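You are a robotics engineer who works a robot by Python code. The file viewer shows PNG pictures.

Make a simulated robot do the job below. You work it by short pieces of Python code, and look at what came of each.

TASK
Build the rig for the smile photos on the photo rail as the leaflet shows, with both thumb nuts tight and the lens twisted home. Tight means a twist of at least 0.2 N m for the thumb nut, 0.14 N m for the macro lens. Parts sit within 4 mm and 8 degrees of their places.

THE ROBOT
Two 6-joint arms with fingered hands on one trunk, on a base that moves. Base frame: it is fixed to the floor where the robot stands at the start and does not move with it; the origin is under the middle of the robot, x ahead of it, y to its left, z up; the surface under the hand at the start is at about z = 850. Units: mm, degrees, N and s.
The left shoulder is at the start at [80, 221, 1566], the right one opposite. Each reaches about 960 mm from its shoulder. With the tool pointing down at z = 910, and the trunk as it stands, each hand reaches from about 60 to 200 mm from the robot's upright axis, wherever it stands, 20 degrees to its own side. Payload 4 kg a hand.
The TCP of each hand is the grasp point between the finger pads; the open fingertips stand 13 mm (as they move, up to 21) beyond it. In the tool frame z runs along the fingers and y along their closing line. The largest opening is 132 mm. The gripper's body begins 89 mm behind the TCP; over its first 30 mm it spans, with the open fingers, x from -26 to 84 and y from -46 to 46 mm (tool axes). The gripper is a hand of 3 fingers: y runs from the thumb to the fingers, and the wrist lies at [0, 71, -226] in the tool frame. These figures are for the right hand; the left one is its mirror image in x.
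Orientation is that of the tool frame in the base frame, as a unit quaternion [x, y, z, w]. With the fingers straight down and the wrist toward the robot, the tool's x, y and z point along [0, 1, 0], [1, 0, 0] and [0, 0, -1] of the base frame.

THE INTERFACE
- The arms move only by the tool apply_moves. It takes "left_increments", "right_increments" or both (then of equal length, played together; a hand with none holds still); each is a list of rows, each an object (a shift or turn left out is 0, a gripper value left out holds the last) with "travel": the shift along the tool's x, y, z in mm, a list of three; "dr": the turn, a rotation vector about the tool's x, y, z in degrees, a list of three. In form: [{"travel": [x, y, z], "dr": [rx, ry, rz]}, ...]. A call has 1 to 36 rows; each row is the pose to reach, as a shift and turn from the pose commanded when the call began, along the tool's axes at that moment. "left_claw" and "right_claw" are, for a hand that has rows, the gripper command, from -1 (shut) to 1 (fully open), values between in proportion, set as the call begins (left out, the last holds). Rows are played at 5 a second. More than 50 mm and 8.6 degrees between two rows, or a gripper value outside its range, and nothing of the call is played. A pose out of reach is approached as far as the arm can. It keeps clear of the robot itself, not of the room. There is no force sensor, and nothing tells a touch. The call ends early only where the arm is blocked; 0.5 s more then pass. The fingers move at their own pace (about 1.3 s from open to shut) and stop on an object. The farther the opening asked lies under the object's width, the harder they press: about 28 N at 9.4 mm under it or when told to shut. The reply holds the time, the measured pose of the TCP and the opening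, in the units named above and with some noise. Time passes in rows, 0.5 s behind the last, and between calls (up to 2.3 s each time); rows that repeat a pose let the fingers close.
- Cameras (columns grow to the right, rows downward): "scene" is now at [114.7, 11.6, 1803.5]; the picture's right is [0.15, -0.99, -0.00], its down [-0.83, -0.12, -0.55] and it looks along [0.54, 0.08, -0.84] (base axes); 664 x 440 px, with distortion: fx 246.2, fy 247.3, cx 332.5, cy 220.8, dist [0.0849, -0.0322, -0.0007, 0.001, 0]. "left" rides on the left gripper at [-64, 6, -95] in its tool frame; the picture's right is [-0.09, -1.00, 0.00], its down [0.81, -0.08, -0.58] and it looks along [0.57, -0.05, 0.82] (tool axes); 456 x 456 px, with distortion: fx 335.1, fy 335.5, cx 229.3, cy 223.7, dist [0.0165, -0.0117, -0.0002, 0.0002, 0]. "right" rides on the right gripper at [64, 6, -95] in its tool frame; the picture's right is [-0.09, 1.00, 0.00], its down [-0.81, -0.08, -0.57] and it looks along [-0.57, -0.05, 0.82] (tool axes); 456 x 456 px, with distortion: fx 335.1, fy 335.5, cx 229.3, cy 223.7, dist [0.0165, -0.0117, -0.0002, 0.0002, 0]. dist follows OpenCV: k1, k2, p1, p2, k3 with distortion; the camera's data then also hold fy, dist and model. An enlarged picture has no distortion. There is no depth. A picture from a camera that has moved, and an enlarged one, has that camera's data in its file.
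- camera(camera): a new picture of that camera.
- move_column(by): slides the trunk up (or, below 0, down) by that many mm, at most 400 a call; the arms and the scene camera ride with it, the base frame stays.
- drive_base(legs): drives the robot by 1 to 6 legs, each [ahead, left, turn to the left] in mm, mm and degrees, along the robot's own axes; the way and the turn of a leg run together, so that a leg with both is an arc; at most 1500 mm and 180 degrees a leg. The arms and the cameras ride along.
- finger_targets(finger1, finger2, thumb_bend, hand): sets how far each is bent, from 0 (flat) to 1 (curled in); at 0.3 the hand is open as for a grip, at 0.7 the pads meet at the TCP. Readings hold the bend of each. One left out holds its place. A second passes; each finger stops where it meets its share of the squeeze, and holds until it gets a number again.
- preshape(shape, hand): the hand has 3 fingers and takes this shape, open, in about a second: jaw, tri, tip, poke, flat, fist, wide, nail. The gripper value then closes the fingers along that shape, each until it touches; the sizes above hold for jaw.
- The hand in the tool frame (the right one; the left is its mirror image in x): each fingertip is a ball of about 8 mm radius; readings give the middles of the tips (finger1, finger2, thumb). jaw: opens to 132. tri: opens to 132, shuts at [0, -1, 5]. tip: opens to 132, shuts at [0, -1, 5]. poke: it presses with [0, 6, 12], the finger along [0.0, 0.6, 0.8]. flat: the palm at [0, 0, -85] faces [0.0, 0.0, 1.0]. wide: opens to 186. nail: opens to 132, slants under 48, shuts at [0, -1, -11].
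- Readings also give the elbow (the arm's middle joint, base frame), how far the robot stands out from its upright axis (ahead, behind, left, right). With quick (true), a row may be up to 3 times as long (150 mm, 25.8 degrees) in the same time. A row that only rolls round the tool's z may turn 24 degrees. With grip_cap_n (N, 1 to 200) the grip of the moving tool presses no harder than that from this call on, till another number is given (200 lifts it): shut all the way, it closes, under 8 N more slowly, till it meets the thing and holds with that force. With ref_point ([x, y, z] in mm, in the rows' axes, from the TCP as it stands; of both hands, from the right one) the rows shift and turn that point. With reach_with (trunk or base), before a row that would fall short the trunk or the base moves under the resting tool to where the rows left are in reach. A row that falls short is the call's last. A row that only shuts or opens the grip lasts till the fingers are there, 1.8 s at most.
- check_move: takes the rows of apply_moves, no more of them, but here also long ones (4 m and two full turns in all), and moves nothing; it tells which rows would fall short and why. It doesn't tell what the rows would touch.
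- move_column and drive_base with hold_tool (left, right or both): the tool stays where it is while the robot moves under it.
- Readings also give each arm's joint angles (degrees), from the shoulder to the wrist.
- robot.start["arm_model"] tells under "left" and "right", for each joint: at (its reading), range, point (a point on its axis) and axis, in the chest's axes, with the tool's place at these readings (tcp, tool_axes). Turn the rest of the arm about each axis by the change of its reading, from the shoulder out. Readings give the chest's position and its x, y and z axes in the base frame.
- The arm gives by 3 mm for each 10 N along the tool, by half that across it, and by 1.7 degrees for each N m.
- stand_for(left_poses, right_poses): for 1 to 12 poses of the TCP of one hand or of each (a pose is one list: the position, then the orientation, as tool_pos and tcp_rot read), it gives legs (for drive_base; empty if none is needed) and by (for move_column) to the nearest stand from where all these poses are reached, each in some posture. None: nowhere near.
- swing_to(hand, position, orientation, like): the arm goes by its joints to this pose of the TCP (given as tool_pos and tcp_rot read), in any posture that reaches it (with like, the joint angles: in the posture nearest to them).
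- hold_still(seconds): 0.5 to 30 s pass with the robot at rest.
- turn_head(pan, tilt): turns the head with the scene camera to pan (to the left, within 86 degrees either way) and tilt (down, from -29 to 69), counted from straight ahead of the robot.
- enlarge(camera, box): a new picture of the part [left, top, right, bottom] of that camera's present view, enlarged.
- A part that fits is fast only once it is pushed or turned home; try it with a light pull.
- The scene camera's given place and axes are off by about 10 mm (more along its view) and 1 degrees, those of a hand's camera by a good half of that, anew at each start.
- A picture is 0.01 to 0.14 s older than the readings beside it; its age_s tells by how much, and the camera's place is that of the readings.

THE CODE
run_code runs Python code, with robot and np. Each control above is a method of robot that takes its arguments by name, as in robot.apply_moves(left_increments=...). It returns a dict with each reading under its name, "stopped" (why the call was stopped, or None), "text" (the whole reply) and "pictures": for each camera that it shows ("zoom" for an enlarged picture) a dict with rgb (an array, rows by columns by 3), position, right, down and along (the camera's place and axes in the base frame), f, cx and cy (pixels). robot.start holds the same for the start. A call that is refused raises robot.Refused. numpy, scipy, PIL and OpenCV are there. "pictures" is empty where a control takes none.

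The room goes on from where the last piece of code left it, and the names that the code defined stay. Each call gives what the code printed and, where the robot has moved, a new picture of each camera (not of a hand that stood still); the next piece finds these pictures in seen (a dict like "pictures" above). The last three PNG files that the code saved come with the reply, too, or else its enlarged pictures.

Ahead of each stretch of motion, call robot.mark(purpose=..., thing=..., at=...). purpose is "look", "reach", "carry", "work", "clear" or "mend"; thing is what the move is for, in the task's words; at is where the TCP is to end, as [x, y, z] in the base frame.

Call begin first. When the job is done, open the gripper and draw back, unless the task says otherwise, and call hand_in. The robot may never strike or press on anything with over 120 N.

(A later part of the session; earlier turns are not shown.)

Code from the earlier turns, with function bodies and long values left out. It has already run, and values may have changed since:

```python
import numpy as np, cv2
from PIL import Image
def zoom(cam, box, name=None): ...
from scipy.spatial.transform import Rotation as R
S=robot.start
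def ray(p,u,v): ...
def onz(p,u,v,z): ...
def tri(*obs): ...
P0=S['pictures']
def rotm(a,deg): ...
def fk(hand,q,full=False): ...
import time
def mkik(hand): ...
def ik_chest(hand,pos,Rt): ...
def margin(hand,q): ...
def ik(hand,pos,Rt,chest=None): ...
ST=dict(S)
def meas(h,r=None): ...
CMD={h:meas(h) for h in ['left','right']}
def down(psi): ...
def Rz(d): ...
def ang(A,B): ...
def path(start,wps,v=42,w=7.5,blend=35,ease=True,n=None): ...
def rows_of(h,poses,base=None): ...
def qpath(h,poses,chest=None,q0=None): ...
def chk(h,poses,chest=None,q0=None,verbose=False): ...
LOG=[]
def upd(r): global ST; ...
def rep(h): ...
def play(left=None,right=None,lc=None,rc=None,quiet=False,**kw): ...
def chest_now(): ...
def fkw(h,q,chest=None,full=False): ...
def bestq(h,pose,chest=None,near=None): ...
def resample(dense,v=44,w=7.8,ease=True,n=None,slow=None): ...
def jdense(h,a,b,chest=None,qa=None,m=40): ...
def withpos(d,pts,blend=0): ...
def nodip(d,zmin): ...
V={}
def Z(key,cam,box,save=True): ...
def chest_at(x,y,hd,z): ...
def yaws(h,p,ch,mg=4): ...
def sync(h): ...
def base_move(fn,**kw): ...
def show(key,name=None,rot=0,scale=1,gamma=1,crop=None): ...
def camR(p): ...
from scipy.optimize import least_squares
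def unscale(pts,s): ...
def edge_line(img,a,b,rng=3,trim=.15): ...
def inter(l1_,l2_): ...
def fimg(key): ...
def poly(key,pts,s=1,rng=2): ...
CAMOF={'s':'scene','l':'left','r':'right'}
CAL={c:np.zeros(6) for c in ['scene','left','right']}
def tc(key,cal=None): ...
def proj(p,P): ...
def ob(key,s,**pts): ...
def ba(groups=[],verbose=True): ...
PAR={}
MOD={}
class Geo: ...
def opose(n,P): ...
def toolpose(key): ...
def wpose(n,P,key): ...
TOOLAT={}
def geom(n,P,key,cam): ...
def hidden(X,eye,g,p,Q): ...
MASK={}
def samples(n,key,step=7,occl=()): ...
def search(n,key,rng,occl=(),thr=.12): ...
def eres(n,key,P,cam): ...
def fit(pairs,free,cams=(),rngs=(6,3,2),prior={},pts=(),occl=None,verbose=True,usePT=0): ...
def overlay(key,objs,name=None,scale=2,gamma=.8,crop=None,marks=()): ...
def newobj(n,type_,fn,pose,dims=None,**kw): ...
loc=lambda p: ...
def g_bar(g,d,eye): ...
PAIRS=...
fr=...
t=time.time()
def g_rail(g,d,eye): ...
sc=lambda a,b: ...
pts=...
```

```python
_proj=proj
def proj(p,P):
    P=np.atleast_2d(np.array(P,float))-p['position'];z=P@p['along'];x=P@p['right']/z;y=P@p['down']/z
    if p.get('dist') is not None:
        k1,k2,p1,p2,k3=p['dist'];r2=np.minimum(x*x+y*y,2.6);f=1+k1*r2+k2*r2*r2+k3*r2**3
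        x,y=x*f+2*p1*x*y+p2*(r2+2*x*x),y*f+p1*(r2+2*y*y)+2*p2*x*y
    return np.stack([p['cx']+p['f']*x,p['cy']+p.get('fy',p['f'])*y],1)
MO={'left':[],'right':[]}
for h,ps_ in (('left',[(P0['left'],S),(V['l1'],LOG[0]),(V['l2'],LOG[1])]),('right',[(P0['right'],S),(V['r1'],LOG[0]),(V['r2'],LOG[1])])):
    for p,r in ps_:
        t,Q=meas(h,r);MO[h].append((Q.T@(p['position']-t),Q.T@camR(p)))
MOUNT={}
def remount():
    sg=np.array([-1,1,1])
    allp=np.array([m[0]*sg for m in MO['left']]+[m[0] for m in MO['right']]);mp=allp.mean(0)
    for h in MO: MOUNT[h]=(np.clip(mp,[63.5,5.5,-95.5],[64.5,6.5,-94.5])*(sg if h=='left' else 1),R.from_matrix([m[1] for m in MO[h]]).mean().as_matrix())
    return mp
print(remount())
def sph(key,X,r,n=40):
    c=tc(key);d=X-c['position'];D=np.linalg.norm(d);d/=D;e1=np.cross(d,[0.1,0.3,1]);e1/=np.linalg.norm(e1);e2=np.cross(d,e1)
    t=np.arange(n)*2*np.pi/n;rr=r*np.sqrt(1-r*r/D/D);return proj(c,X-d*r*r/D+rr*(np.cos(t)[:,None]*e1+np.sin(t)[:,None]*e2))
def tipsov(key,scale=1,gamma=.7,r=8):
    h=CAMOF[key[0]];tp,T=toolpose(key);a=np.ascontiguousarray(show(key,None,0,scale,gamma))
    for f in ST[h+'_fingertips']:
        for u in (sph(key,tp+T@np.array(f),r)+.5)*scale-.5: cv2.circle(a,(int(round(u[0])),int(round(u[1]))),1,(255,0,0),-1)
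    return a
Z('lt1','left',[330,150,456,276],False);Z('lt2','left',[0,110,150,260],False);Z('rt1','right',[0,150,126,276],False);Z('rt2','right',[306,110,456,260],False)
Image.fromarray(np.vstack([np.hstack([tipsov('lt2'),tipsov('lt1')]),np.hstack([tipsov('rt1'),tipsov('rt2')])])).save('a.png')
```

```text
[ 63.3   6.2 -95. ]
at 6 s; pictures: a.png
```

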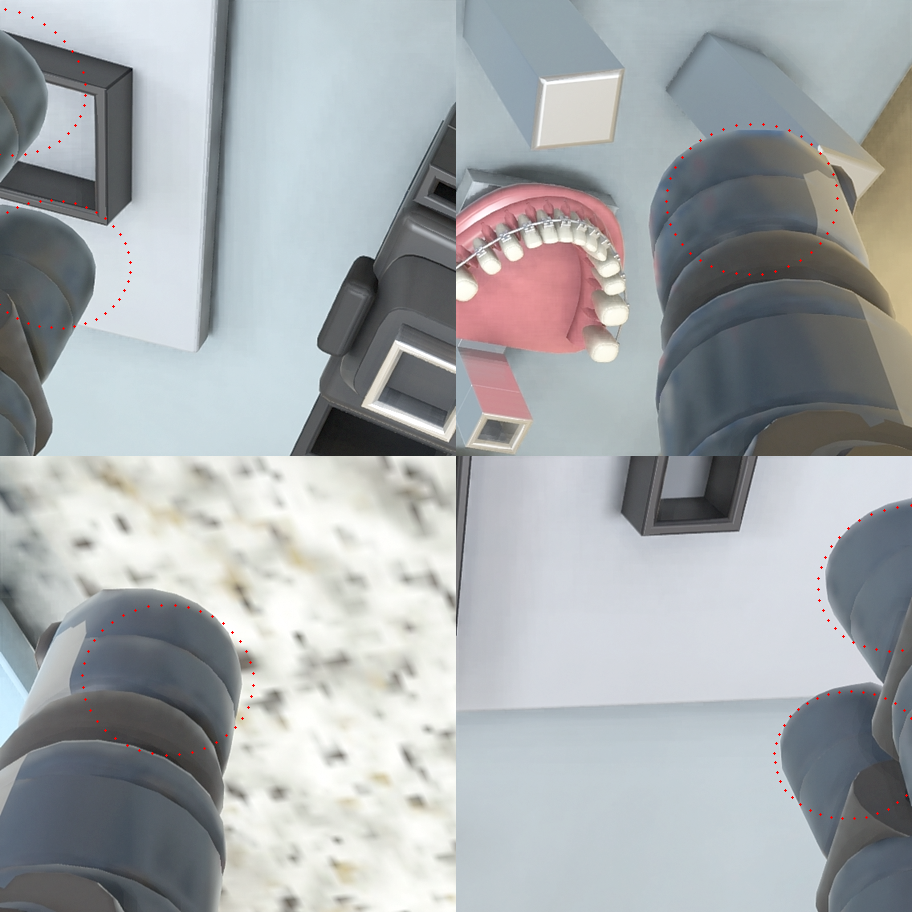

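```python
TIPOBS=[('lt2',[12,74,5],(46,92)),('lt2',[-12,74,5],(95,270)),('lt2',[-12,74,5],(35,206)),('lt1',[0,-75,4],(195,215)),('lt1',[0,-75,4],(296,131)),
        ('rt1',[0,-75,4],(241,221)),('rt1',[0,-75,4],(120,133)),('rt2',[-12,74,5],(370,126)),('rt2',[12,74,5],(326,294)),('rt2',[12,74,5],(394,232))]
def tipres(cal,P):
    out=[]
    for k,c,uv in TIPOBS:
        tp,T=toolpose(k);o,d=ray(tc(k,cal),*uv);v=tp+T@np.array(c,float)-o;out.append(np.linalg.norm(v-d*(v@d))-P.get('tipr',8)-(P.get('thr',0) if c[1]<0 else 0))
    return np.array(out)
import inspect
def fit(pairs,free,cams=(),rngs=(6,3,2),prior={},pts=(),occl=None,verbose=True,extra=None,sig=.7):
    free=list(free);cams=list(cams);x=np.r_[[PAR.get(k,0.) for k in free],np.concatenate([CAL[c] for c in cams]) if cams else []];nf=len(free);x00=x.copy()
    keys=set(k for _,k in pairs)|set(k for _,k,_,_ in pts)
    def unpack(x):
        P=dict(PAR);P.update(zip(free,x[:nf]));cal=dict(CAL)
        for i,c in enumerate(cams): cal[c]=x[nf+6*i:nf+6*i+6]
        return P,cal
    T0={k:tc(k) for k in keys};cache={}
    def deps(n):
        out=[];t=MOD[n]['type']
        while n: out+=[i for i,k in enumerate(free) if k.startswith(n+'.')];n=MOD[n].get('parent')
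        return out+[i for i,k in enumerate(free) if k.startswith(t+':')]
    DEP={(n,k):deps(n)+([nf+6*cams.index(CAMOF[k[0]])+j for j in range(6)] if CAMOF[k[0]] in cams else []) for n,k in pairs}
    def res(x,edges=True,fs=1):
        P,cal=unpack(x);TT={}
        def T(k):
            if CAMOF[k[0]] not in cams: return T0[k]
            if k not in TT: TT[k]=tc(k,cal)
            return TT[k]
        out=[]
        if edges:
            for n,k in pairs:
                ck=(n,k,x[DEP[(n,k)]].tobytes())
                if ck not in cache:
                    e=eres(n,k,P,T(k))/sig;cache[ck]=np.sign(e)*fs*np.sqrt(np.log1p((e/fs)**2))
                out.append(cache[ck])
        for n,k,X,uv in pts:
            p,Q=wpose(n,P,k);X=X(lambda kk:P[MOD[n]['type']+':'+kk]) if callable(X) else np.array(X,float);out.append((proj(T(k),p+Q@X)[0]-uv)/1.5)
        for i,k in enumerate(free):
            pr_=prior.get(k,30.);mu,sg=(x00[i],pr_) if np.isscalar(pr_) else pr_
            out.append([(x[i]-mu)/sg])
        for c in cams: out.append(cal[c]/(np.array([10,10,15,1,1,1])*(1 if c=='scene' else .6)))
        if extra: out.append(extra(cal,P))
        return np.concatenate(out)
    def store(x):
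        P,cal=unpack(x);PAR.update(P);CAL.update(cal)
    s=None
    def jac(x,**kw):
        f0=res(x,**kw);J=np.empty((len(f0),len(x)))
        for i in range(len(x)):
            y=x.copy();y[i]+=1e-4;J[:,i]=(res(y,**kw)-f0)/1e-4
        return J
    if len(pts): s=least_squares(res,x,jac,kwargs=dict(edges=False));x=s.x;store(x)
    for rng in (rngs if pairs else ()):
        for n,k in pairs: search(n,k,rng,occl=occl if occl is not None else [o for o,kk in pairs if kk==k])
        cache.clear();s=least_squares(res,x,jac,kwargs=dict(fs=max(1,rng/2.5)),max_nfev=10,ftol=1e-4);x=s.x;store(x)
    if verbose:
        sd=np.sqrt(np.diag(np.linalg.pinv(s.jac.T@s.jac)))
        print('  '.join('%s=%.2f(%.2f)'%(k,x[i],sd[i]) for i,k in enumerate(free)))
        for i,c in enumerate(cams): print(c,np.round(CAL[c],2).tolist(),np.round(sd[nf+6*i:nf+6*i+6],2).tolist())
        if verbose!=2: print(' | '.join('%s/%s n%d m%.2f'%(n,k,len(e),np.median(np.abs(e)) if len(e) else 0) for n,k in pairs for e in [eres(n,k,PAR,tc(k))]))
print(tipres(CAL,PAR))
t=time.time();fit(PAIRS,fr,cams=['scene','left','right'],rngs=(3,2,1.5));print(time.time()-t);print(tipres(CAL,PAR))
PAR['tipr']=8;PAR['thr']=0
fit(PAIRS,fr+['tipr','thr'],cams=['scene','left','right'],rngs=(2,1.5),extra=lambda c,P:tipres(c,P)/.3,prior={'tipr':(8,.7),'thr':(0,1)});print(tipres(CAL,PAR))
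```

```text
[12.8 14.9  6.3  0.8 -0.6 -0.8  1.8 13.5 14.8  5.4]
rail.x=726.30(0.15)  rail.y=82.71(0.20)  rail.z=866.91(0.89)  rail.yaw=-107.66(0.02)  rail:cx=83.88(0.10)  rail:L=533.36(0.21)  rail:W=169.04(0.07)  rail:sL=67.74(0.12)  rail:sW=47.58(0.12)  rail:sH=20.43(0.15)  rail:mx=260.93(0.18)  rail:mW=28.08(0.07)  rail:mH=20.57(0.15)  rail:bx=333.96(0.19)  rail:bW=11.99(0.04)  rail:bL=148.19(0.16)  rail:bH=22.91(0.13)  bar.x=862.65(0.27)  bar.y=456.70(0.24)  bar.z=854.67(0.91)  bar.yaw=-96.29(0.02)  bar:W=37.67(0.07)  bar:L=292.30(0.27)  bar:T=7.51(0.16)  bar:sy=124.50(0.10)  bar:sW=27.91(0.10)  bar:sH=27.26(0.19)  bar:sa=25.60(0.29)  bar:hy=39.72(0.15)  bar:hr=3.11(0.10)  bar:t1=14.33(0.38)  bar:t0=-12.22(0.12)  bar:tw=11.21(0.16)  bar:ty=81.49(0.11)
scene [0.56, -2.05, -23.63, -0.23, 0.07, 0.43] [0.67, 0.58, 0.58, 0.03, 0.03, 0.02]
left [4.87, 7.74, -6.09, -0.13, 0.52, -0.44] [0.36, 0.34, 0.76, 0.03, 0.04, 0.03]
right [-5.66, 1.01, -6.05, -1.28, 0.19, -0.07] [0.5, 0.61, 0.7, 0.04, 0.08, 0.05]
rail/s1M n363 m0.11 | rail/s2rail n370 m0.18 | rail/s2L n118 m0.24 | rail/r2rail n380 m0.28 | rail/l2rail n126 m0.20 | rail/r0 n158 m0.17 | rail/l0 n133 m0.12 | rail/r1 n101 m0.49 | bar/s1L n225 m0.13 | bar/l2bar n346 m0.13 | bar/l1 n162 m0.12 | bar/l0 n59 m0.38
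5.57907509803772
[13.1 14.9  6.2  1.  -0.2 -0.6  3.4 14.8 14.7  5.1]
rail.x=725.39(0.09)  rail.y=81.33(0.12)  rail.z=873.19(0.40)  rail.yaw=-107.54(0.01)  rail:cx=83.44(0.09)  rail:L=532.21(0.16)  rail:W=168.95(0.07)  rail:sL=67.54(0.12)  rail:sW=47.44(0.12)  rail:sH=20.51(0.16)  rail:mx=259.94(0.15)  rail:mW=28.07(0.07)  rail:mH=20.48(0.14)  rail:bx=332.79(0.14)  rail:bW=12.07(0.05)  rail:bL=148.08(0.15)  rail:bH=23.34(0.13)  bar.x=860.89(0.18)  bar.y=455.10(0.14)  bar.z=860.84(0.49)  bar.yaw=-96.19(0.02)  bar:W=37.58(0.07)  bar:L=291.88(0.27)  bar:T=7.54(0.16)  bar:sy=124.36(0.10)  bar:sW=27.84(0.10)  bar:sH=27.27(0.19)  bar:sa=25.62(0.29)  bar:hy=39.70(0.15)  bar:hr=3.11(0.10)  bar:t1=14.34(0.38)  bar:t0=-12.17(0.12)  bar:tw=11.19(0.16)  bar:ty=81.40(0.11)  tipr=18.94(0.13)  thr=-11.10(0.21)
scene [-1.06, -1.77, -27.49, -0.08, 0.19, 0.29] [0.65, 0.58, 0.26, 0.03, 0.03, 0.02]
left [3.14, 9.78, -11.54, -0.15, 0.54, -0.51] [0.26, 0.18, 0.36, 0.03, 0.04, 0.03]
right [-1.43, 5.59, -12.64, -1.37, -0.52, -0.72] [0.37, 0.24, 0.36, 0.04, 0.06, 0.04]
rail/s1M n360 m0.17 | rail/s2rail n370 m0.22 | rail/s2L n118 m0.30 | rail/r2rail n381 m0.37 | rail/l2rail n122 m0.19 | rail/r0 n166 m0.23 | rail/l0 n132 m0.14 | rail/r1 n106 m0.46 | bar/s1L n225 m0.15 | bar/l2bar n346 m0.14 | bar/l1 n163 m0.12 | bar/l0 n60 m0.42
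[ 1.3  4.3 -3.7  0.7 -1.2 -0.5  0.1  0.3  4.8 -4. ]
at 6 s; pictures: none, as the robot has not moved
```

```python
TIPOBS=[(k,[-c[0],c[1],c[2]],uv) for k,c,uv in TIPOBS]
PAR['tipr']=8;PAR['thr']=0
fit(PAIRS,fr,cams=['scene','left','right'],rngs=(3,2,1.5),verbose=False);print(tipres(CAL,PAR))
fit(PAIRS,fr+['tipr','thr'],cams=['scene','left','right'],rngs=(2,1.5),extra=lambda c,P:tipres(c,P)/.3,prior={'tipr':(8,.7),'thr':(0,1)});print(tipres(CAL,PAR))
Image.fromarray(np.vstack([np.hstack([tipsov('lt2'),tipsov('lt1')]),np.hstack([tipsov('rt1'),tipsov('rt2')])])).save('a.png')
```

```text
[-4.8 -4.8 -0.7  0.6 -0.9 -2.4  1.8  0.6  0.2 -1.2]
rail.x=726.41(0.11)  rail.y=82.66(0.14)  rail.z=866.33(0.57)  rail.yaw=-107.65(0.01)  rail:cx=84.09(0.09)  rail:L=533.84(0.17)  rail:W=169.15(0.07)  rail:sL=67.75(0.12)  rail:sW=47.83(0.11)  rail:sH=20.18(0.14)  rail:mx=261.27(0.16)  rail:mW=28.10(0.07)  rail:mH=20.68(0.14)  rail:bx=334.34(0.15)  rail:bW=12.03(0.05)  rail:bL=148.22(0.15)  rail:bH=23.45(0.13)  bar.x=862.82(0.19)  bar.y=456.81(0.17)  bar.z=853.41(0.57)  bar.yaw=-96.30(0.02)  bar:W=37.65(0.07)  bar:L=292.42(0.26)  bar:T=7.55(0.17)  bar:sy=124.57(0.10)  bar:sW=27.87(0.10)  bar:sH=27.39(0.20)  bar:sa=25.68(0.29)  bar:hy=39.69(0.15)  bar:hr=3.08(0.10)  bar:t1=14.30(0.38)  bar:t0=-12.22(0.12)  bar:tw=11.20(0.16)  bar:ty=81.52(0.11)  tipr=7.40(0.29)  thr=1.20(0.23)
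scene [0.02, -3.2, -23.66, -0.3, 0.1, 0.42] [0.66, 0.57, 0.37, 0.03, 0.03, 0.02]
left [6.56, 7.38, -5.24, -0.11, 0.29, -0.58] [0.24, 0.25, 0.48, 0.03, 0.04, 0.03]
right [-2.75, 2.04, -7.08, -1.26, -0.33, -0.51] [0.29, 0.39, 0.47, 0.03, 0.05, 0.04]
rail/s1M n363 m0.15 | rail/s2rail n372 m0.21 | rail/s2L n118 m0.28 | rail/r2rail n381 m0.33 | rail/l2rail n119 m0.23 | rail/r0 n167 m0.16 | rail/l0 n132 m0.11 | rail/r1 n107 m0.60 | bar/s1L n225 m0.13 | bar/l2bar n346 m0.14 | bar/l1 n161 m0.18 | bar/l0 n61 m0.53
[-0.9 -0.9  0.1 -0.3 -0.3 -0.5  1.3  0.3 -0.1  1.4]
at 6 s; pictures: a.png
```

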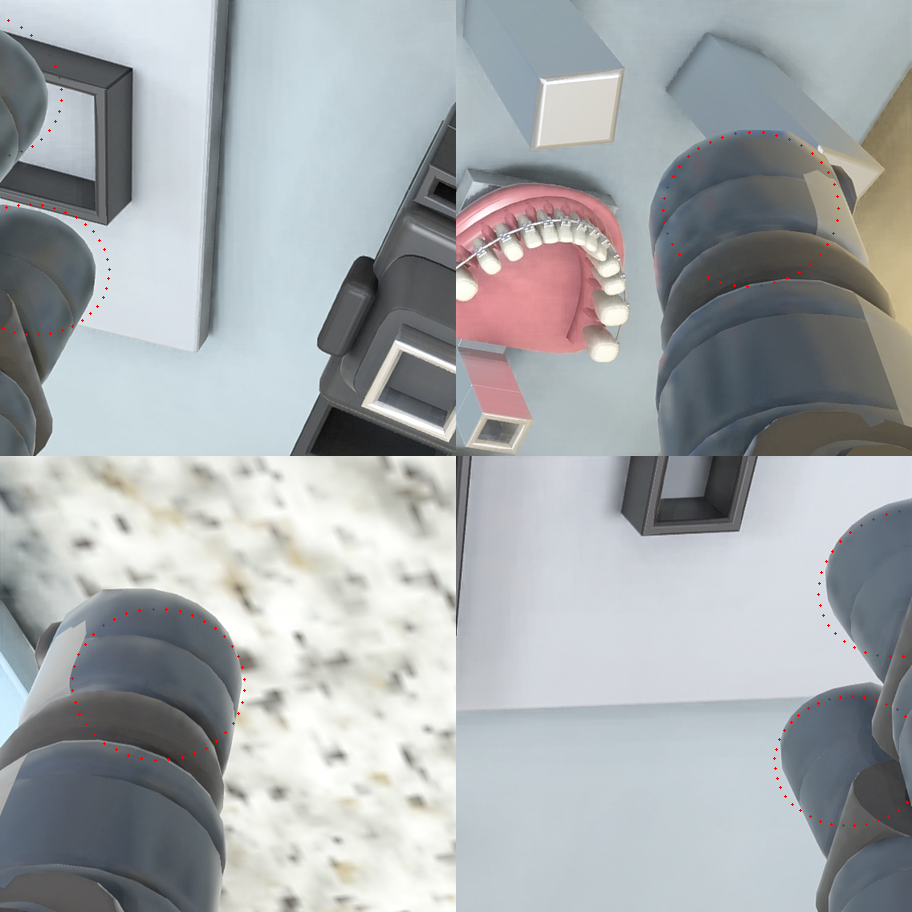

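```python
def claw(w): return float(np.clip(w/66.-1,-1,1))
NV=[2]
def snap(*cams):
    """keep the present native pictures, note the tools' poses"""
    NV[0]+=1;out=[]
    for c in cams:
        k='%s%d'%(c[0],NV[0]);V[k]=robot.camera(camera=c)['pictures'][c];out.append(k)
    return out
def now(h):
    V[h[0]+'now']=robot.camera(camera=h)['pictures'][h];return toolpose(h[0]+'now')
NOW={}
def refresh(hands=('left','right')):
    for h in hands:
        NOW[h]=now(h)
        t,Q=meas(h);p=V[h[0]+'now'];tag=(h,ST['time_s'])
        if tag not in SEENT: SEENT.add(tag);MO[h].append((Q.T@(p['position']-t),Q.T@camR(p)))
SEENT=set([('left',6.2),('right',6.2)])
def rep(h):
    refresh([h]);p,Q=NOW[h];c,C=CMD[h]
    print(h,'pos',p,'err',p-c,'rot err',np.round(np.degrees(R.from_matrix(Q@C.T).as_rotvec()),2).tolist(),'w',ST[h+'_gripper_width'],'t',ST['time_s'])
def sync(h): refresh([h]);CMD[h]=NOW[h]
def Z(key,cam,box,save=False):
    p=robot.enlarge(camera=cam,box=[float(b) for b in box])['pictures']['zoom'];V[key]=p;TOOLAT[key]=dict(NOW)
    return p
def ZA(key,pts,pad=12,minw=76):
    """enlarge around 3D points"""
    cam=CAMOF[key[0]];V[key]=robot.camera(camera=cam)['pictures'][cam];uv=proj(tc(key),pts);H,W=V[key]['rgb'].shape[:2]
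    lo=uv.min(0)-pad;hi=uv.max(0)+pad;c=(lo+hi)/2;w=max(hi[0]-lo[0],(hi[1]-lo[1])*W/H,minw*W/456);w=min(w,W);hh=w*H/W
    c=np.clip(c,[w/2,hh/2],[W-w/2,H-hh/2]);return Z(key,cam,[c[0]-w/2,c[1]-hh/2,c[0]+w/2,c[1]+hh/2])
def W_(n,X,key=None):
    p,Q=opose(n,PAR)
    if MOD[n].get('hand'): tp,T=NOW[MOD[n]['hand']];p,Q=tp+T@p,T@Q
    return p+np.array(X,float)@Q.T
sync('left');sync('right')
ZT=853.5
g=W_('bar',[0,0,0]);pre=(np.array([g[0],g[1],ZT+55]),down(PAR['bar.yaw']))
pl_=path(CMD['left'],[((g[0]-40,g[1]-5,1010),pre[1]),pre],blend=50)
chk('left',pl_)
robot.mark(purpose='reach',thing='flash bar',at=[g[0],g[1],ZT+8])
r=upd(robot.preshape(shape='nail',hand='left'));print(r['left_fingertips'],r['left_gripper_width'],r['left_bend'])
r=play(left=pl_,lc=claw(48));print(r['left_fingertips'],r['left_bend'])
Z('l3','left',[0,0,456,456]);overlay('l3',['bar'],'a.png')
```

```text
left rows 8 min margin 13 at 0 max step 9 end q [ 18.2   7.2   0.   78.2 -40.  -77.5 -97.6]
[[-11.6, 74.1, 4.8], [12.4, 74.2, 5.2], [-0.4, -75.7, 3.7]] 131.8 [0.3, 0.3, 0.3]
left pos [862.8 456.4 909.7] err [-0.  -0.4  1.2] rot err [-0.02, 0.05, 0.09] w 47.9 t 10.2
[[-12.2, 31.8, -9.6], [12.1, 32.7, -10.4], [-0.1, -33.0, -12.0]] [0.59, 0.59, 0.48]
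at 10 s; pictures: scene, left, a.png
```

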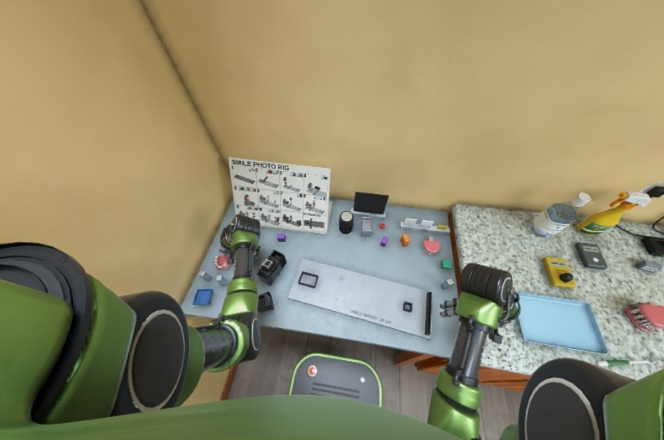

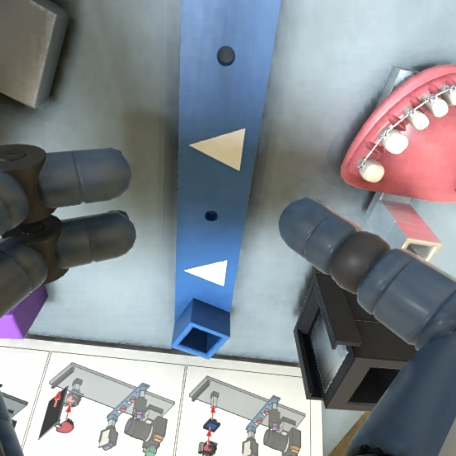

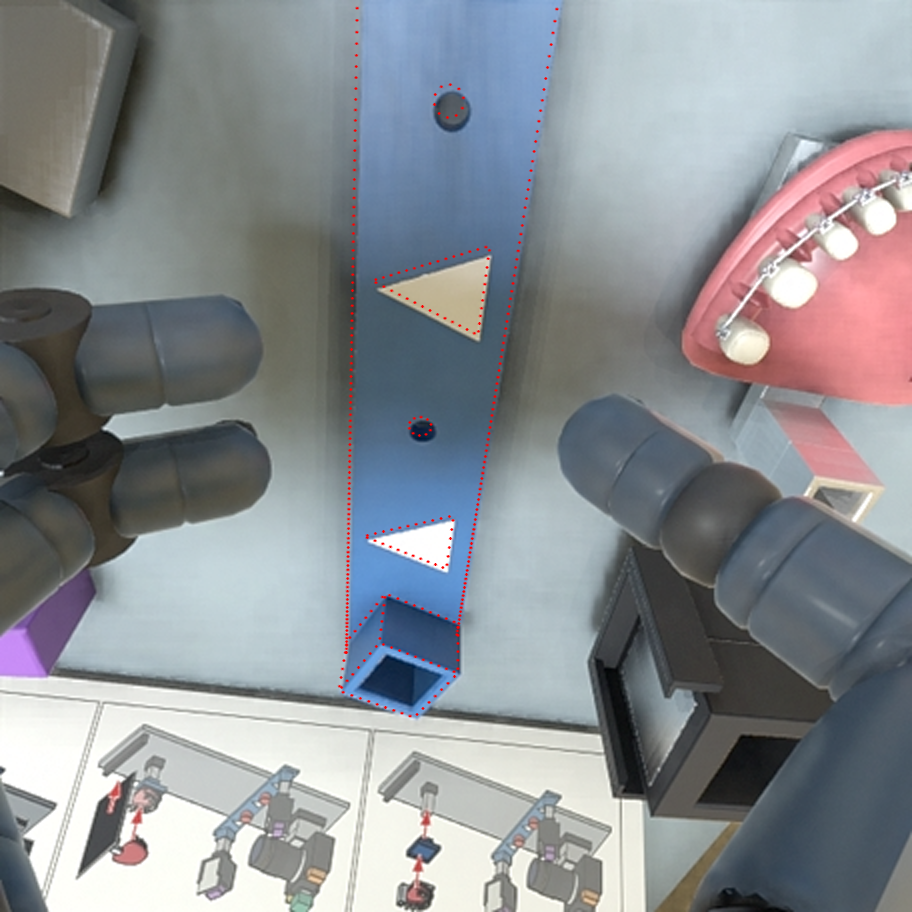

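```python
STAND={k:'st0' for k in ['s0','l0','r0','s0b','s0c','s1L','s1R','s1M','s1F','l1','r1']}
CAL['st0']=np.zeros(6);CURST=[None]
def tc(key,cal=None):
    cal=cal or CAL;p=V[key];c=cal[CAMOF[key[0]]]
    if '_Q' not in p: u,_,vt=np.linalg.svd(camR(p));p['_Q']=u@vt
    Q=p['_Q'];Q2=Q@R.from_rotvec(c[3:],degrees=True).as_matrix();pos=np.array(p['position'])+Q@c[:3]
    if STAND.get(key):
        s=cal[STAND[key]];M=R.from_rotvec(s[3:],degrees=True).as_matrix();o=np.array([800,100,850.]);pos=o+M@(pos-o)+s[:3];Q2=M@Q2
    q=dict(p);q['position']=pos;q['right'],q['down'],q['along']=Q2.T;return q
def camdeps(k): return [CAMOF[k[0]]]+([STAND[k]] if STAND.get(k) else [])
CPRI={'scene':np.array([10,10,15,1,1,1.]),'left':np.array([6,6,9,.6,.6,.6]),'right':np.array([6,6,9,.6,.6,.6])}
def fit(pairs,free,cams=(),rngs=(6,3,2),prior={},pts=(),occl=None,verbose=True,extra=None,sig=.7):
    free=list(free);cams=list(cams);x=np.r_[[PAR.get(k,0.) for k in free],np.concatenate([CAL[c] for c in cams]) if cams else []];nf=len(free);x00=x.copy()
    keys=set(k for _,k in pairs)|set(k for _,k,_,_ in pts)
    def unpack(x):
        P=dict(PAR);P.update(zip(free,x[:nf]));cal=dict(CAL)
        for i,c in enumerate(cams): cal[c]=x[nf+6*i:nf+6*i+6]
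        return P,cal
    T0={k:tc(k) for k in keys};cache={}
    def deps(n):
        out=[];t=MOD[n]['type']
        while n: out+=[i for i,k in enumerate(free) if k.startswith(n+'.')];n=MOD[n].get('parent')
        return out+[i for i,k in enumerate(free) if k.startswith(t+':')]
    CD={k:[nf+6*cams.index(c)+j for c in camdeps(k) if c in cams for j in range(6)] for k in keys}
    DEP={(n,k):deps(n)+CD[k] for n,k in pairs}
    def res(x,edges=True,fs=1):
        P,cal=unpack(x);TT={}
        def T(k):
            if not CD[k]: return T0[k]
            if k not in TT: TT[k]=tc(k,cal)
            return TT[k]
        out=[]
        if edges:
            for n,k in pairs:
                ck=(n,k,x[DEP[(n,k)]].tobytes())
                if ck not in cache:
                    e=eres(n,k,P,T(k))/sig;cache[ck]=np.sign(e)*fs*np.sqrt(np.log1p((e/fs)**2))
                out.append(cache[ck])
        for n,k,X,uv in pts:
            p,Q=wpose(n,P,k);X=X(lambda kk:P[MOD[n]['type']+':'+kk]) if callable(X) else np.array(X,float);out.append((proj(T(k),p+Q@X)[0]-uv)/1.5)
        for i,k in enumerate(free):
            pr_=prior.get(k,30.);mu,sg=(x00[i],pr_) if np.isscalar(pr_) else pr_
            out.append([(x[i]-mu)/sg])
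        for c in cams: out.append(cal[c]/CPRI.get(c,np.array([5,5,.3,.02,.02,.5])))
        if extra: out.append(extra(cal,P))
        return np.concatenate(out)
    def store(x):
        P,cal=unpack(x);PAR.update(P);CAL.update(cal)
    s=None
    def jac(x,**kw):
        f0=res(x,**kw);J=np.empty((len(f0),len(x)))
        for i in range(len(x)):
            y=x.copy();y[i]+=1e-4;J[:,i]=(res(y,**kw)-f0)/1e-4
        return J
    if len(pts): s=least_squares(res,x,jac,kwargs=dict(edges=False));x=s.x;store(x)
    for rng in (rngs if pairs else ()):
        for n,k in pairs: search(n,k,rng,occl=occl if occl is not None else [o for o,kk in pairs if kk==k])
        cache.clear();s=least_squares(res,x,jac,kwargs=dict(fs=max(1,rng/2.5)),max_nfev=10,ftol=1e-4);x=s.x;store(x)
    if verbose:
        sd=np.sqrt(np.diag(np.linalg.pinv(s.jac.T@s.jac)))
        print('  '.join('%s=%.2f(%.2f)'%(k,x[i],sd[i]) for i,k in enumerate(free)))
        for i,c in enumerate(cams): print(c,np.round(CAL[c],2).tolist(),np.round(sd[nf+6*i:nf+6*i+6],2).tolist())
        if verbose!=2: print(' | '.join('%s/%s n%d m%.2f'%(n,k,len(e),np.median(np.abs(e)) if len(e) else 0) for n,k in pairs for e in [eres(n,k,PAR,tc(k))]))
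PAIRS+=[('bar','l3')]
fit(PAIRS,fr+['tipr','thr'],cams=['scene','left','right','st0'],rngs=(5,3,2,1.5),extra=lambda c,P:tipres(c,P)/.5,prior={'tipr':(8,.7),'thr':(0,1)});print(tipres(CAL,PAR))
Z('l3b','left',[0,100,456,330]);Image.fromarray(tipsov('l3',2)).save('a.png')
```

```text
rail.x=725.98(0.13)  rail.y=84.40(0.20)  rail.z=862.91(0.91)  rail.yaw=-107.81(0.02)  rail:cx=84.00(0.10)  rail:L=533.48(0.21)  rail:W=169.28(0.09)  rail:sL=67.60(0.12)  rail:sW=47.46(0.12)  rail:sH=20.62(0.16)  rail:mx=260.90(0.18)  rail:mW=28.13(0.07)  rail:mH=21.16(0.13)  rail:bx=334.13(0.18)  rail:bW=12.11(0.04)  rail:bL=148.32(0.16)  rail:bH=23.05(0.13)  bar.x=864.09(0.23)  bar.y=458.01(0.22)  bar.z=850.25(0.90)  bar.yaw=-96.48(0.02)  bar:W=37.67(0.06)  bar:L=293.42(0.25)  bar:T=7.52(0.16)  bar:sy=124.87(0.10)  bar:sW=28.17(0.09)  bar:sH=27.31(0.18)  bar:sa=25.20(0.26)  bar:hy=39.76(0.12)  bar:hr=3.12(0.08)  bar:t1=14.41(0.36)  bar:t0=-12.13(0.09)  bar:tw=11.24(0.16)  bar:ty=81.94(0.10)  tipr=8.75(0.48)  thr=0.83(0.34)
scene [-3.78, 2.73, -21.31, -0.08, 0.26, 0.54] [0.85, 0.79, 0.55, 0.04, 0.04, 0.02]
left [6.28, 5.47, -2.77, -0.23, 0.49, -0.23] [0.24, 0.38, 0.75, 0.02, 0.02, 0.02]
right [-3.54, 2.45, -4.5, -0.57, 0.03, -0.3] [0.37, 0.55, 0.68, 0.04, 0.06, 0.04]
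st0 [-0.22, 1.3, -0.33, -0.11, 0.04, -0.06] [0.12, 0.07, 0.14, 0.02, 0.02, 0.01]
rail/s1M n359 m0.17 | rail/s2rail n371 m0.21 | rail/s2L n118 m0.24 | rail/r2rail n379 m0.37 | rail/l2rail n121 m0.20 | rail/r0 n176 m0.24 | rail/l0 n133 m0.16 | rail/r1 n154 m0.37 | bar/s1L n227 m0.11 | bar/l2bar n341 m0.18 | bar/l1 n162 m0.13 | bar/l0 n58 m0.41 | bar/l3 n231 m0.16
[-0.4 -0.5  0.9 -0.4 -0.4 -0.   1.1 -0.2 -0.4  0.8]
at 10 s; pictures: a.png
```

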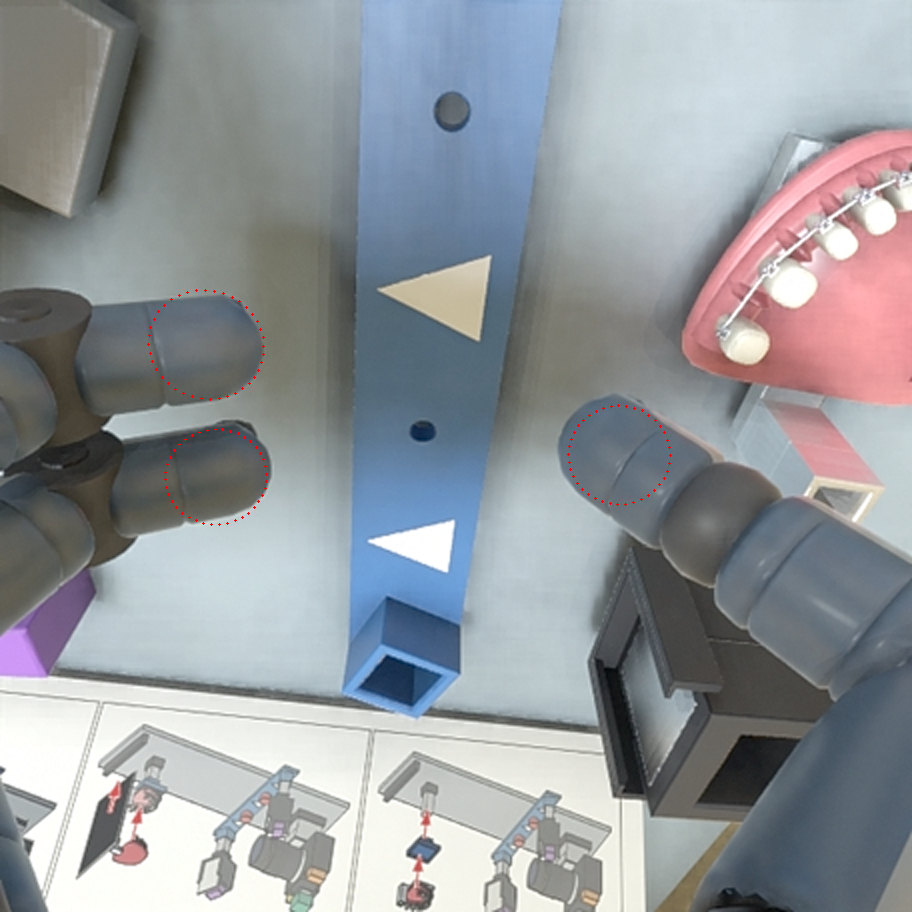

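```python
ZT=850.3
sync('left')
g=W_('bar',[0,0,0]);Qb=down(PAR['bar.yaw']);tgt=(np.array([g[0],g[1],ZT-2.5]),Qb)
pl_=path(CMD['left'],[((g[0],g[1],ZT+10),Qb)],v=25,ease=False)+[(np.array([g[0],g[1],ZT+2]),Qb),tgt]
r=play(left=pl_);print(r['left_fingertips'])
r=play(left=[tgt],lc=-1,grip_cap_n=15);print(r['left_fingertips'],r['left_bend'])
Z('l4','left',[0,0,456,456]);overlay('l4',['bar'],'a.png')
```

```text
left pos [863.3 458.9 849.9] err [-0.8  0.9  2.1] rot err [-0.03, -0.32, -0.22] w 47.9 t 11.3
[[-12.2, 31.8, -9.6], [12.1, 32.7, -10.4], [-0.1, -33.0, -12.0]]
left pos [864.7 459.4 852.3] err [0.6 1.4 4.5] rot err [0.12, -0.54, -0.25] w 30.2 t 13.0
[[-12.3, 24.2, -10.9], [11.9, 22.2, -11.3], [-0.8, -21.0, -14.5]] [0.66, 0.66, 0.48]
at 13 s; pictures: scene, left, a.png
```

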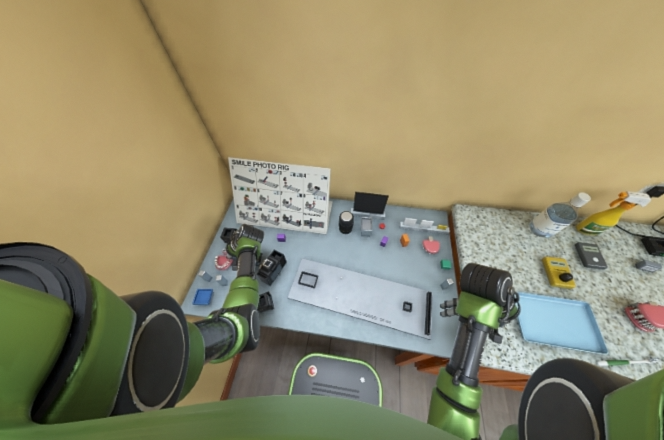

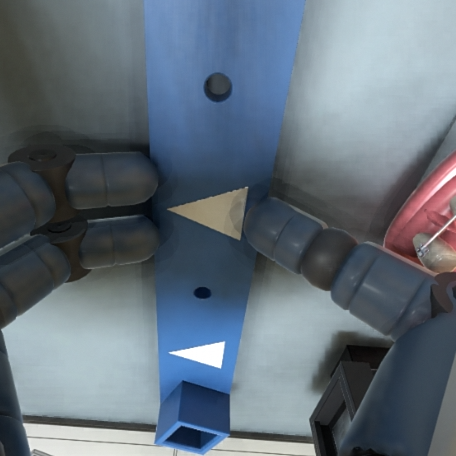

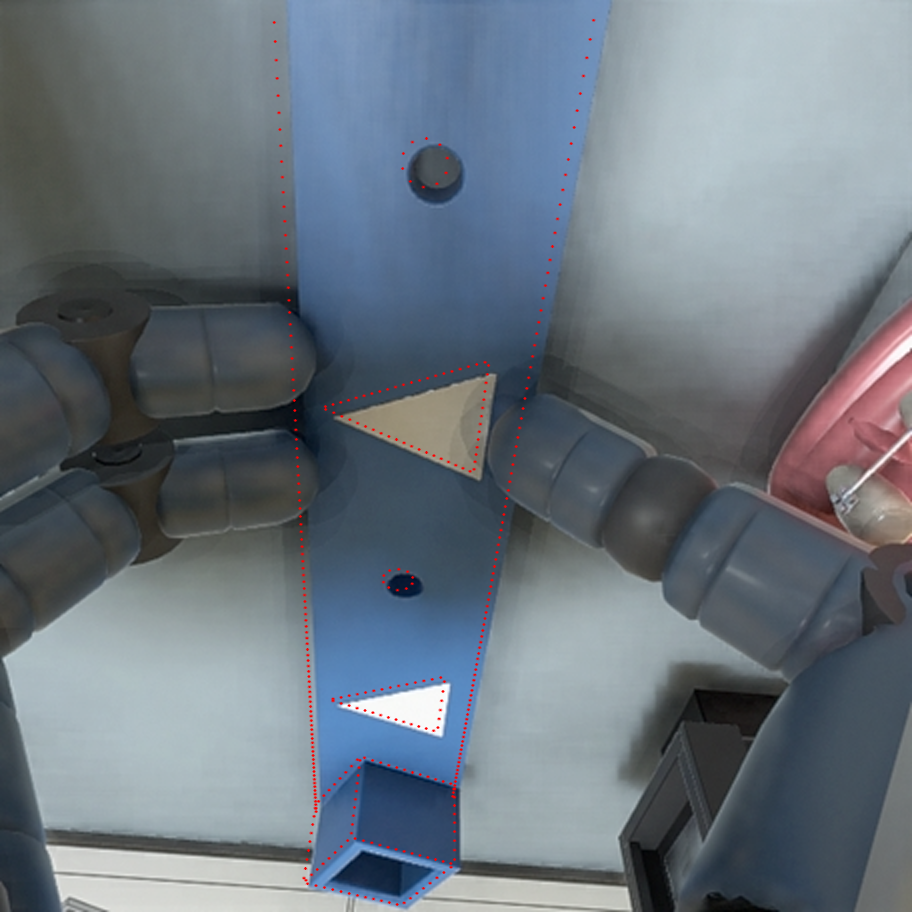

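```python
Z('t','left',[110,140,290,320]);show('t','a.png',0,2,.6)
ZA('s4',[W_('bar',[0,0,0])],pad=25);show('s4','b.png',0,1.5,.7)
print(r['text'])
```

```text
time_s: 13.0
left_tool_pos: [863.3, 460.2, 852.0]
left_tcp_rot: [0.998, -0.058, 0.003, -0.002]
left_gripper_width: 30.2
left_shape: nail
left_bend: [0.66, 0.66, 0.48]
left_fingertips: [[-12.3, 24.2, -10.9], [11.9, 22.2, -11.3], [-0.8, -21.0, -14.5]]
left_joint angles: [18.9, 9.1, 0.0, 66.0, -41.9, -68.8, -91.2]
left_elbow: [535.8, 342.7, 1202.6]
right_tool_pos: [567.0, -278.7, 1077.5]
right_tcp_rot: [0.136, 0.991, 0.0, 0.0]
right_gripper_width: 131.8
right_shape: jaw
right_bend: [0.3, 0.3, 0.3]
right_fingertips: [[11.5, 73.7, 5.1], [-11.8, 73.6, 4.2], [-0.5, -74.6, 3.6]]
right_joint angles: [13.8, -17.6, 0.0, 131.9, -40.7, -103.0, -112.4]
right_elbow: [287.4, -74.2, 1197.9]
left joints allow a turn about the tool's z of: [60.0, -290.0]
trunk travel left (down, up): [-818.0, 22.0]
robot x, y, heading: [319.1, 129.7, -10.6]
stands out: [520.0, 290.0, 505.0, 438.0]
chest position: [320.9, 125.2, 1565.4]
chest axes: [[0.9829, -0.1842, -0.001], [0.1842, 0.9829, 0.0004], [0.0009, -0.0005, 1.0]]
head pan, tilt: [8.6, 56.5]
at 13 s; pictures: a.png, b.png
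```

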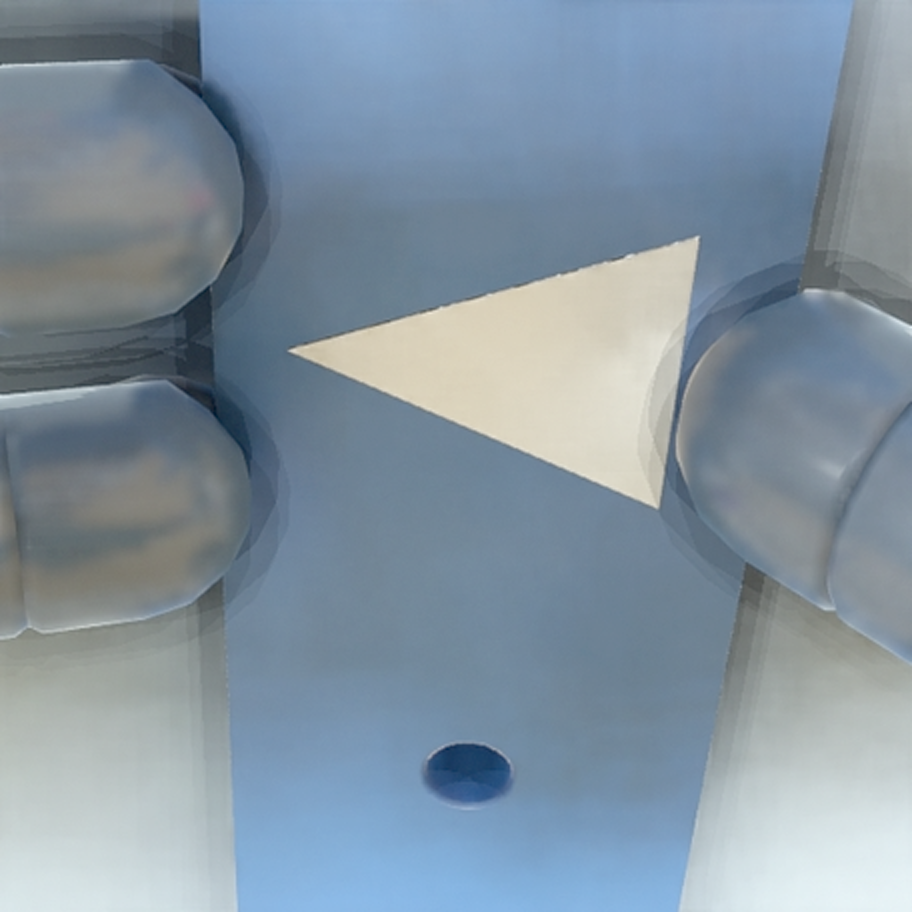

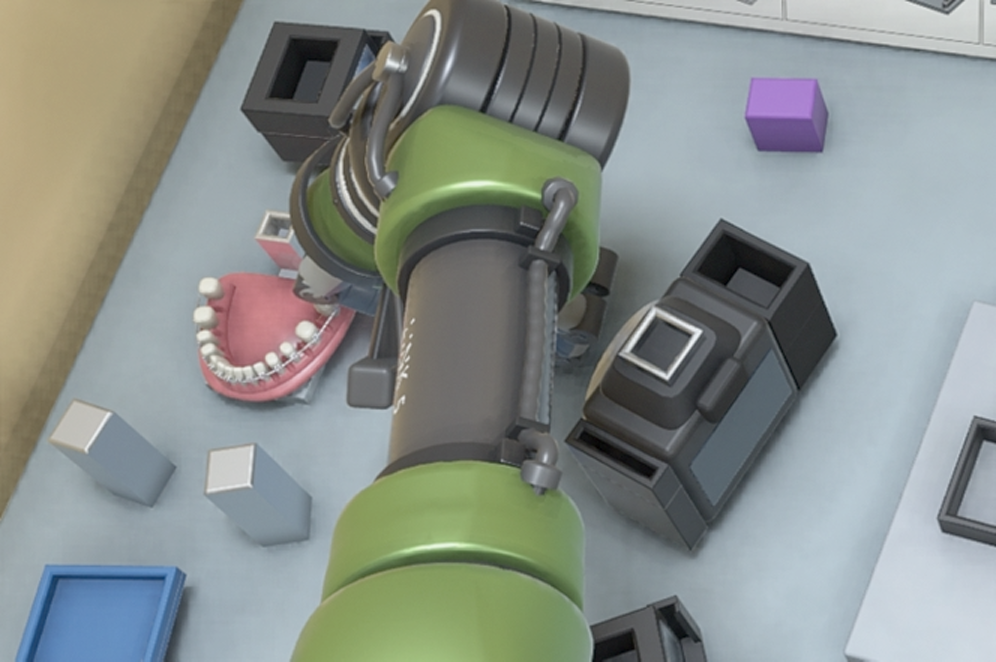

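```python
robot.mark(purpose='carry',thing='flash bar',at=[726,84,872])
p,Q=CMD['left']
r=play(left=[(p+[0,0,5],Q),(p+[0,0,11],Q)]);print(r['left_fingertips'],r['left_bend'])
Z('l5','left',[0,0,456,456])
def copyobj(n,m,**kw):
    MOD[m]=dict(MOD[n]);MOD[m].update(kw)
    for k in ['x','y','z','yaw','pitch','roll']: PAR[m+'.'+k]=PAR[n+'.'+k]
def P6(n,w='x y z yaw pitch roll'): return [n+'.'+k for k in w.split()]
copyobj('bar','bar4');MASK['l4']=MASK['l5']=[[(0,140),(165,140),(165,275),(0,330)],[(240,185),(456,185),(456,380),(240,260)]]
fit([('bar4','l4')],P6('bar4'),rngs=(8,4,2))
copyobj('bar4','bar5');fit([('bar5','l5')],P6('bar5'),rngs=(12,8,4,2))
overlay('l5',['bar5'],'a.png')
```

```text
left pos [861.4 458.5 859.6] err [-2.7  0.5  0.8] rot err [0.02, -0.33, -0.23] w 29.3 t 14.0
[[-11.8, 23.0, -10.9], [11.9, 22.2, -11.3], [0.3, -20.7, -12.7]] [0.66, 0.66, 0.48]
bar4.x=866.02(0.12)  bar4.y=459.38(0.04)  bar4.z=850.45(0.15)  bar4.yaw=-96.57(0.03)  bar4.pitch=-0.03(0.24)  bar4.roll=-0.02(0.07)
bar4/l4 n247 m0.11
bar5.x=862.82(0.11)  bar5.y=458.74(0.04)  bar5.z=856.75(0.14)  bar5.yaw=-96.69(0.02)  bar5.pitch=0.24(0.24)  bar5.roll=-0.27(0.06)
bar5/l5 n248 m0.11
at 14 s; pictures: scene, left, a.png
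```

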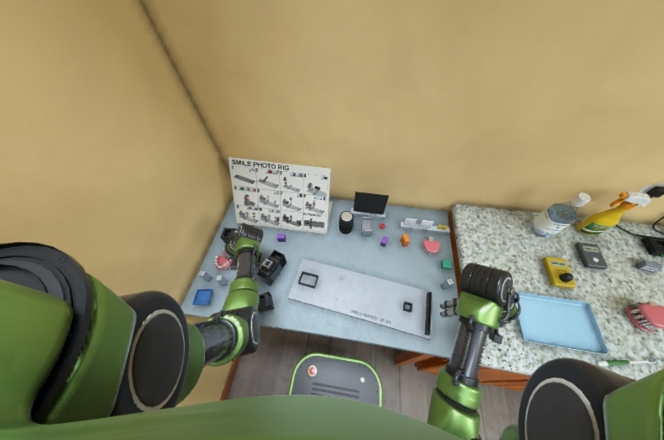

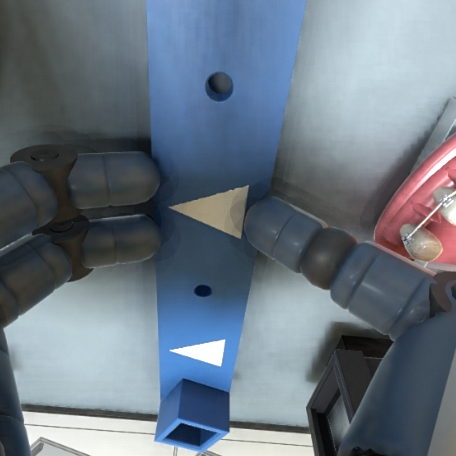

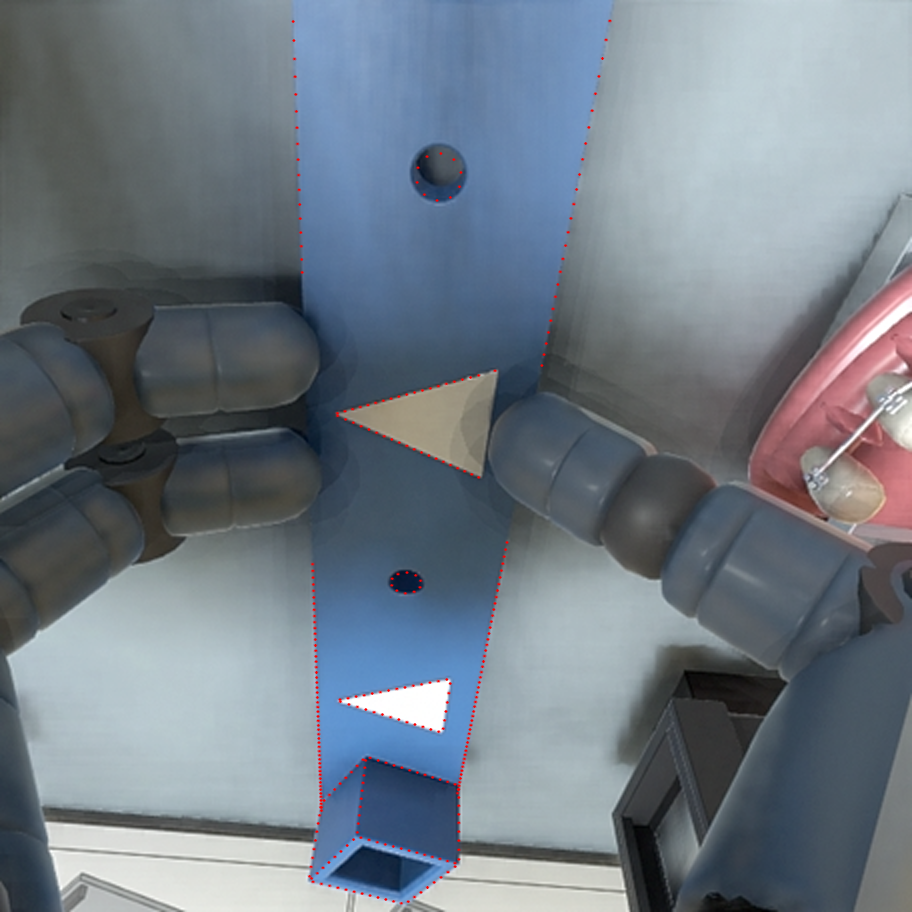

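```python
def inhand(n,m,key,h):
    """make m the copy of world object n, riding on hand h as seen in picture key"""
    p,Q=wpose(n,PAR,key);tp,T=TOOLAT[key][h];copyobj(n,m,hand=h,parent=None)
    setpose(m,T.T@(p-tp),T.T@Q)
def setpose(m,p,Q):
    e=R.from_matrix(Q).as_euler('ZYX',degrees=True)
    for k,v in zip(['x','y','z','yaw','pitch','roll'],np.r_[p,e]): PAR[m+'.'+k]=float(v)
inhand('bar5','barH','l5','left');print([round(PAR[k],2) for k in P6('barH')])
p,Q=CMD['left']
pl_=[(p+[0,0,z],Q) for z in (6,14,26,42,62,84,104,120,131,136)]
chk('left',pl_)
r=play(left=pl_);print(r['left_fingertips'],r['left_bend'])
Z('l6','left',[0,0,456,456]);MASK['l6']=MASK['l5']
fit([('barH','l6')],P6('barH'),rngs=(4,2))
```

```text
[1.34, -0.41, 2.9, 89.98, -0.18, 179.41]
left rows 10 min margin 27 at 9 max step 4 end q [  18.5    6.5    0.    93.5  -38.8  -88.5 -107.3]
left pos [863.6 458.4 997.1] err [-0.4  0.4  2.3] rot err [-0.04, -0.27, -0.22] w 28.7 t 16.6
[[-12.2, 23.8, -9.8], [11.9, 23.5, -10.3], [0.5, -20.0, -13.5]] [0.65, 0.65, 0.48]
barH.x=1.33(0.11)  barH.y=0.07(0.03)  barH.z=2.97(0.13)  barH.yaw=89.98(0.02)  barH.pitch=-2.08(0.26)  barH.roll=179.75(0.06)
barH/l6 n249 m0.12
at 17 s; pictures: scene, left, 079_zoom.png
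```

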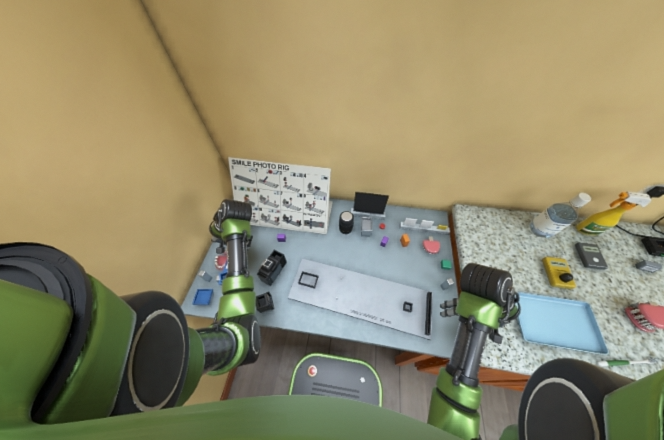

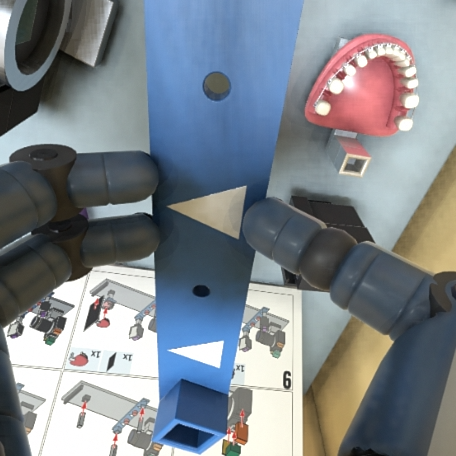

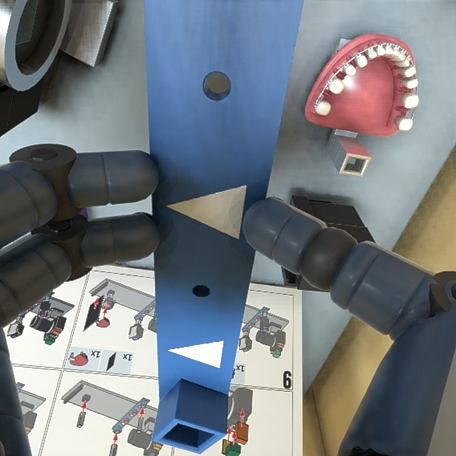

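```python
Z('l6m','left',[0,0,140,140]);Z('l6j','left',[285,20,445,190])
ZA('s6st',[W_('rail',[0,0,0])],pad=10)
Image.fromarray(np.hstack([show('l6m',gamma=.7),show('l6j')])).save('a.png')
overlay('s6st',['rail'],'b.png',2,1,crop=(400,200,950,700))
sync('left')
Qr=down(PAR['rail.yaw']);hov=W_('rail',[-38,0,42])
pl_=path(CMD['left'],[(W_('rail',[-150,20,130]),down(-106)),(hov,Qr)],v=32,blend=60)
print(np.array([p for p,_ in pl_]));
if chk('left',pl_):
    r=play(left=pl_);print(r['left_fingertips'],r['left_bend'])
    Z('l7','left',[0,0,456,456]);MASK['l7']=MASK['l5']
    fit([('barH','l7')],P6('barH'),rngs=(4,2));overlay('l7',['barH','rail'],'c.png')
```

```text
[[859.1 443.5 996.8]
 [850.  413.8 996.3]
 [840.8 384.  995.8]
 [831.7 354.3 995.3]
 [822.6 324.5 994.7]
 [813.5 294.8 994.2]
 [804.3 265.3 993.2]
 [794.6 237.5 988.1]
 [784.3 211.8 978.2]
 [773.3 188.2 963.5]
 [761.8 166.2 944.9]
 [750.3 144.5 925.8]
 [741.6 128.2 911.6]
 [737.6 120.6 904.9]]
left rows 14 min margin 10 at 9 max step 5 end q [ -34.     2.5    0.    83.3  -36.3 -103.4  -66.2]
left pos [736.7 119.7 902.9] err [-0.9 -0.8 -2. ] rot err [-0.02, 0.1, -0.02] w 28.7 t 20.3
[[-12.2, 23.8, -9.8], [11.9, 23.5, -10.3], [-0.1, -19.8, -14.0]] [0.65, 0.65, 0.48]
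barH.x=1.51(0.11)  barH.y=0.14(0.03)  barH.z=3.28(0.13)  barH.yaw=89.99(0.02)  barH.pitch=-2.16(0.25)  barH.roll=180.05(0.06)
barH/l7 n251 m0.11
at 20 s; pictures: scene, left, a.png, b.png, c.png
```

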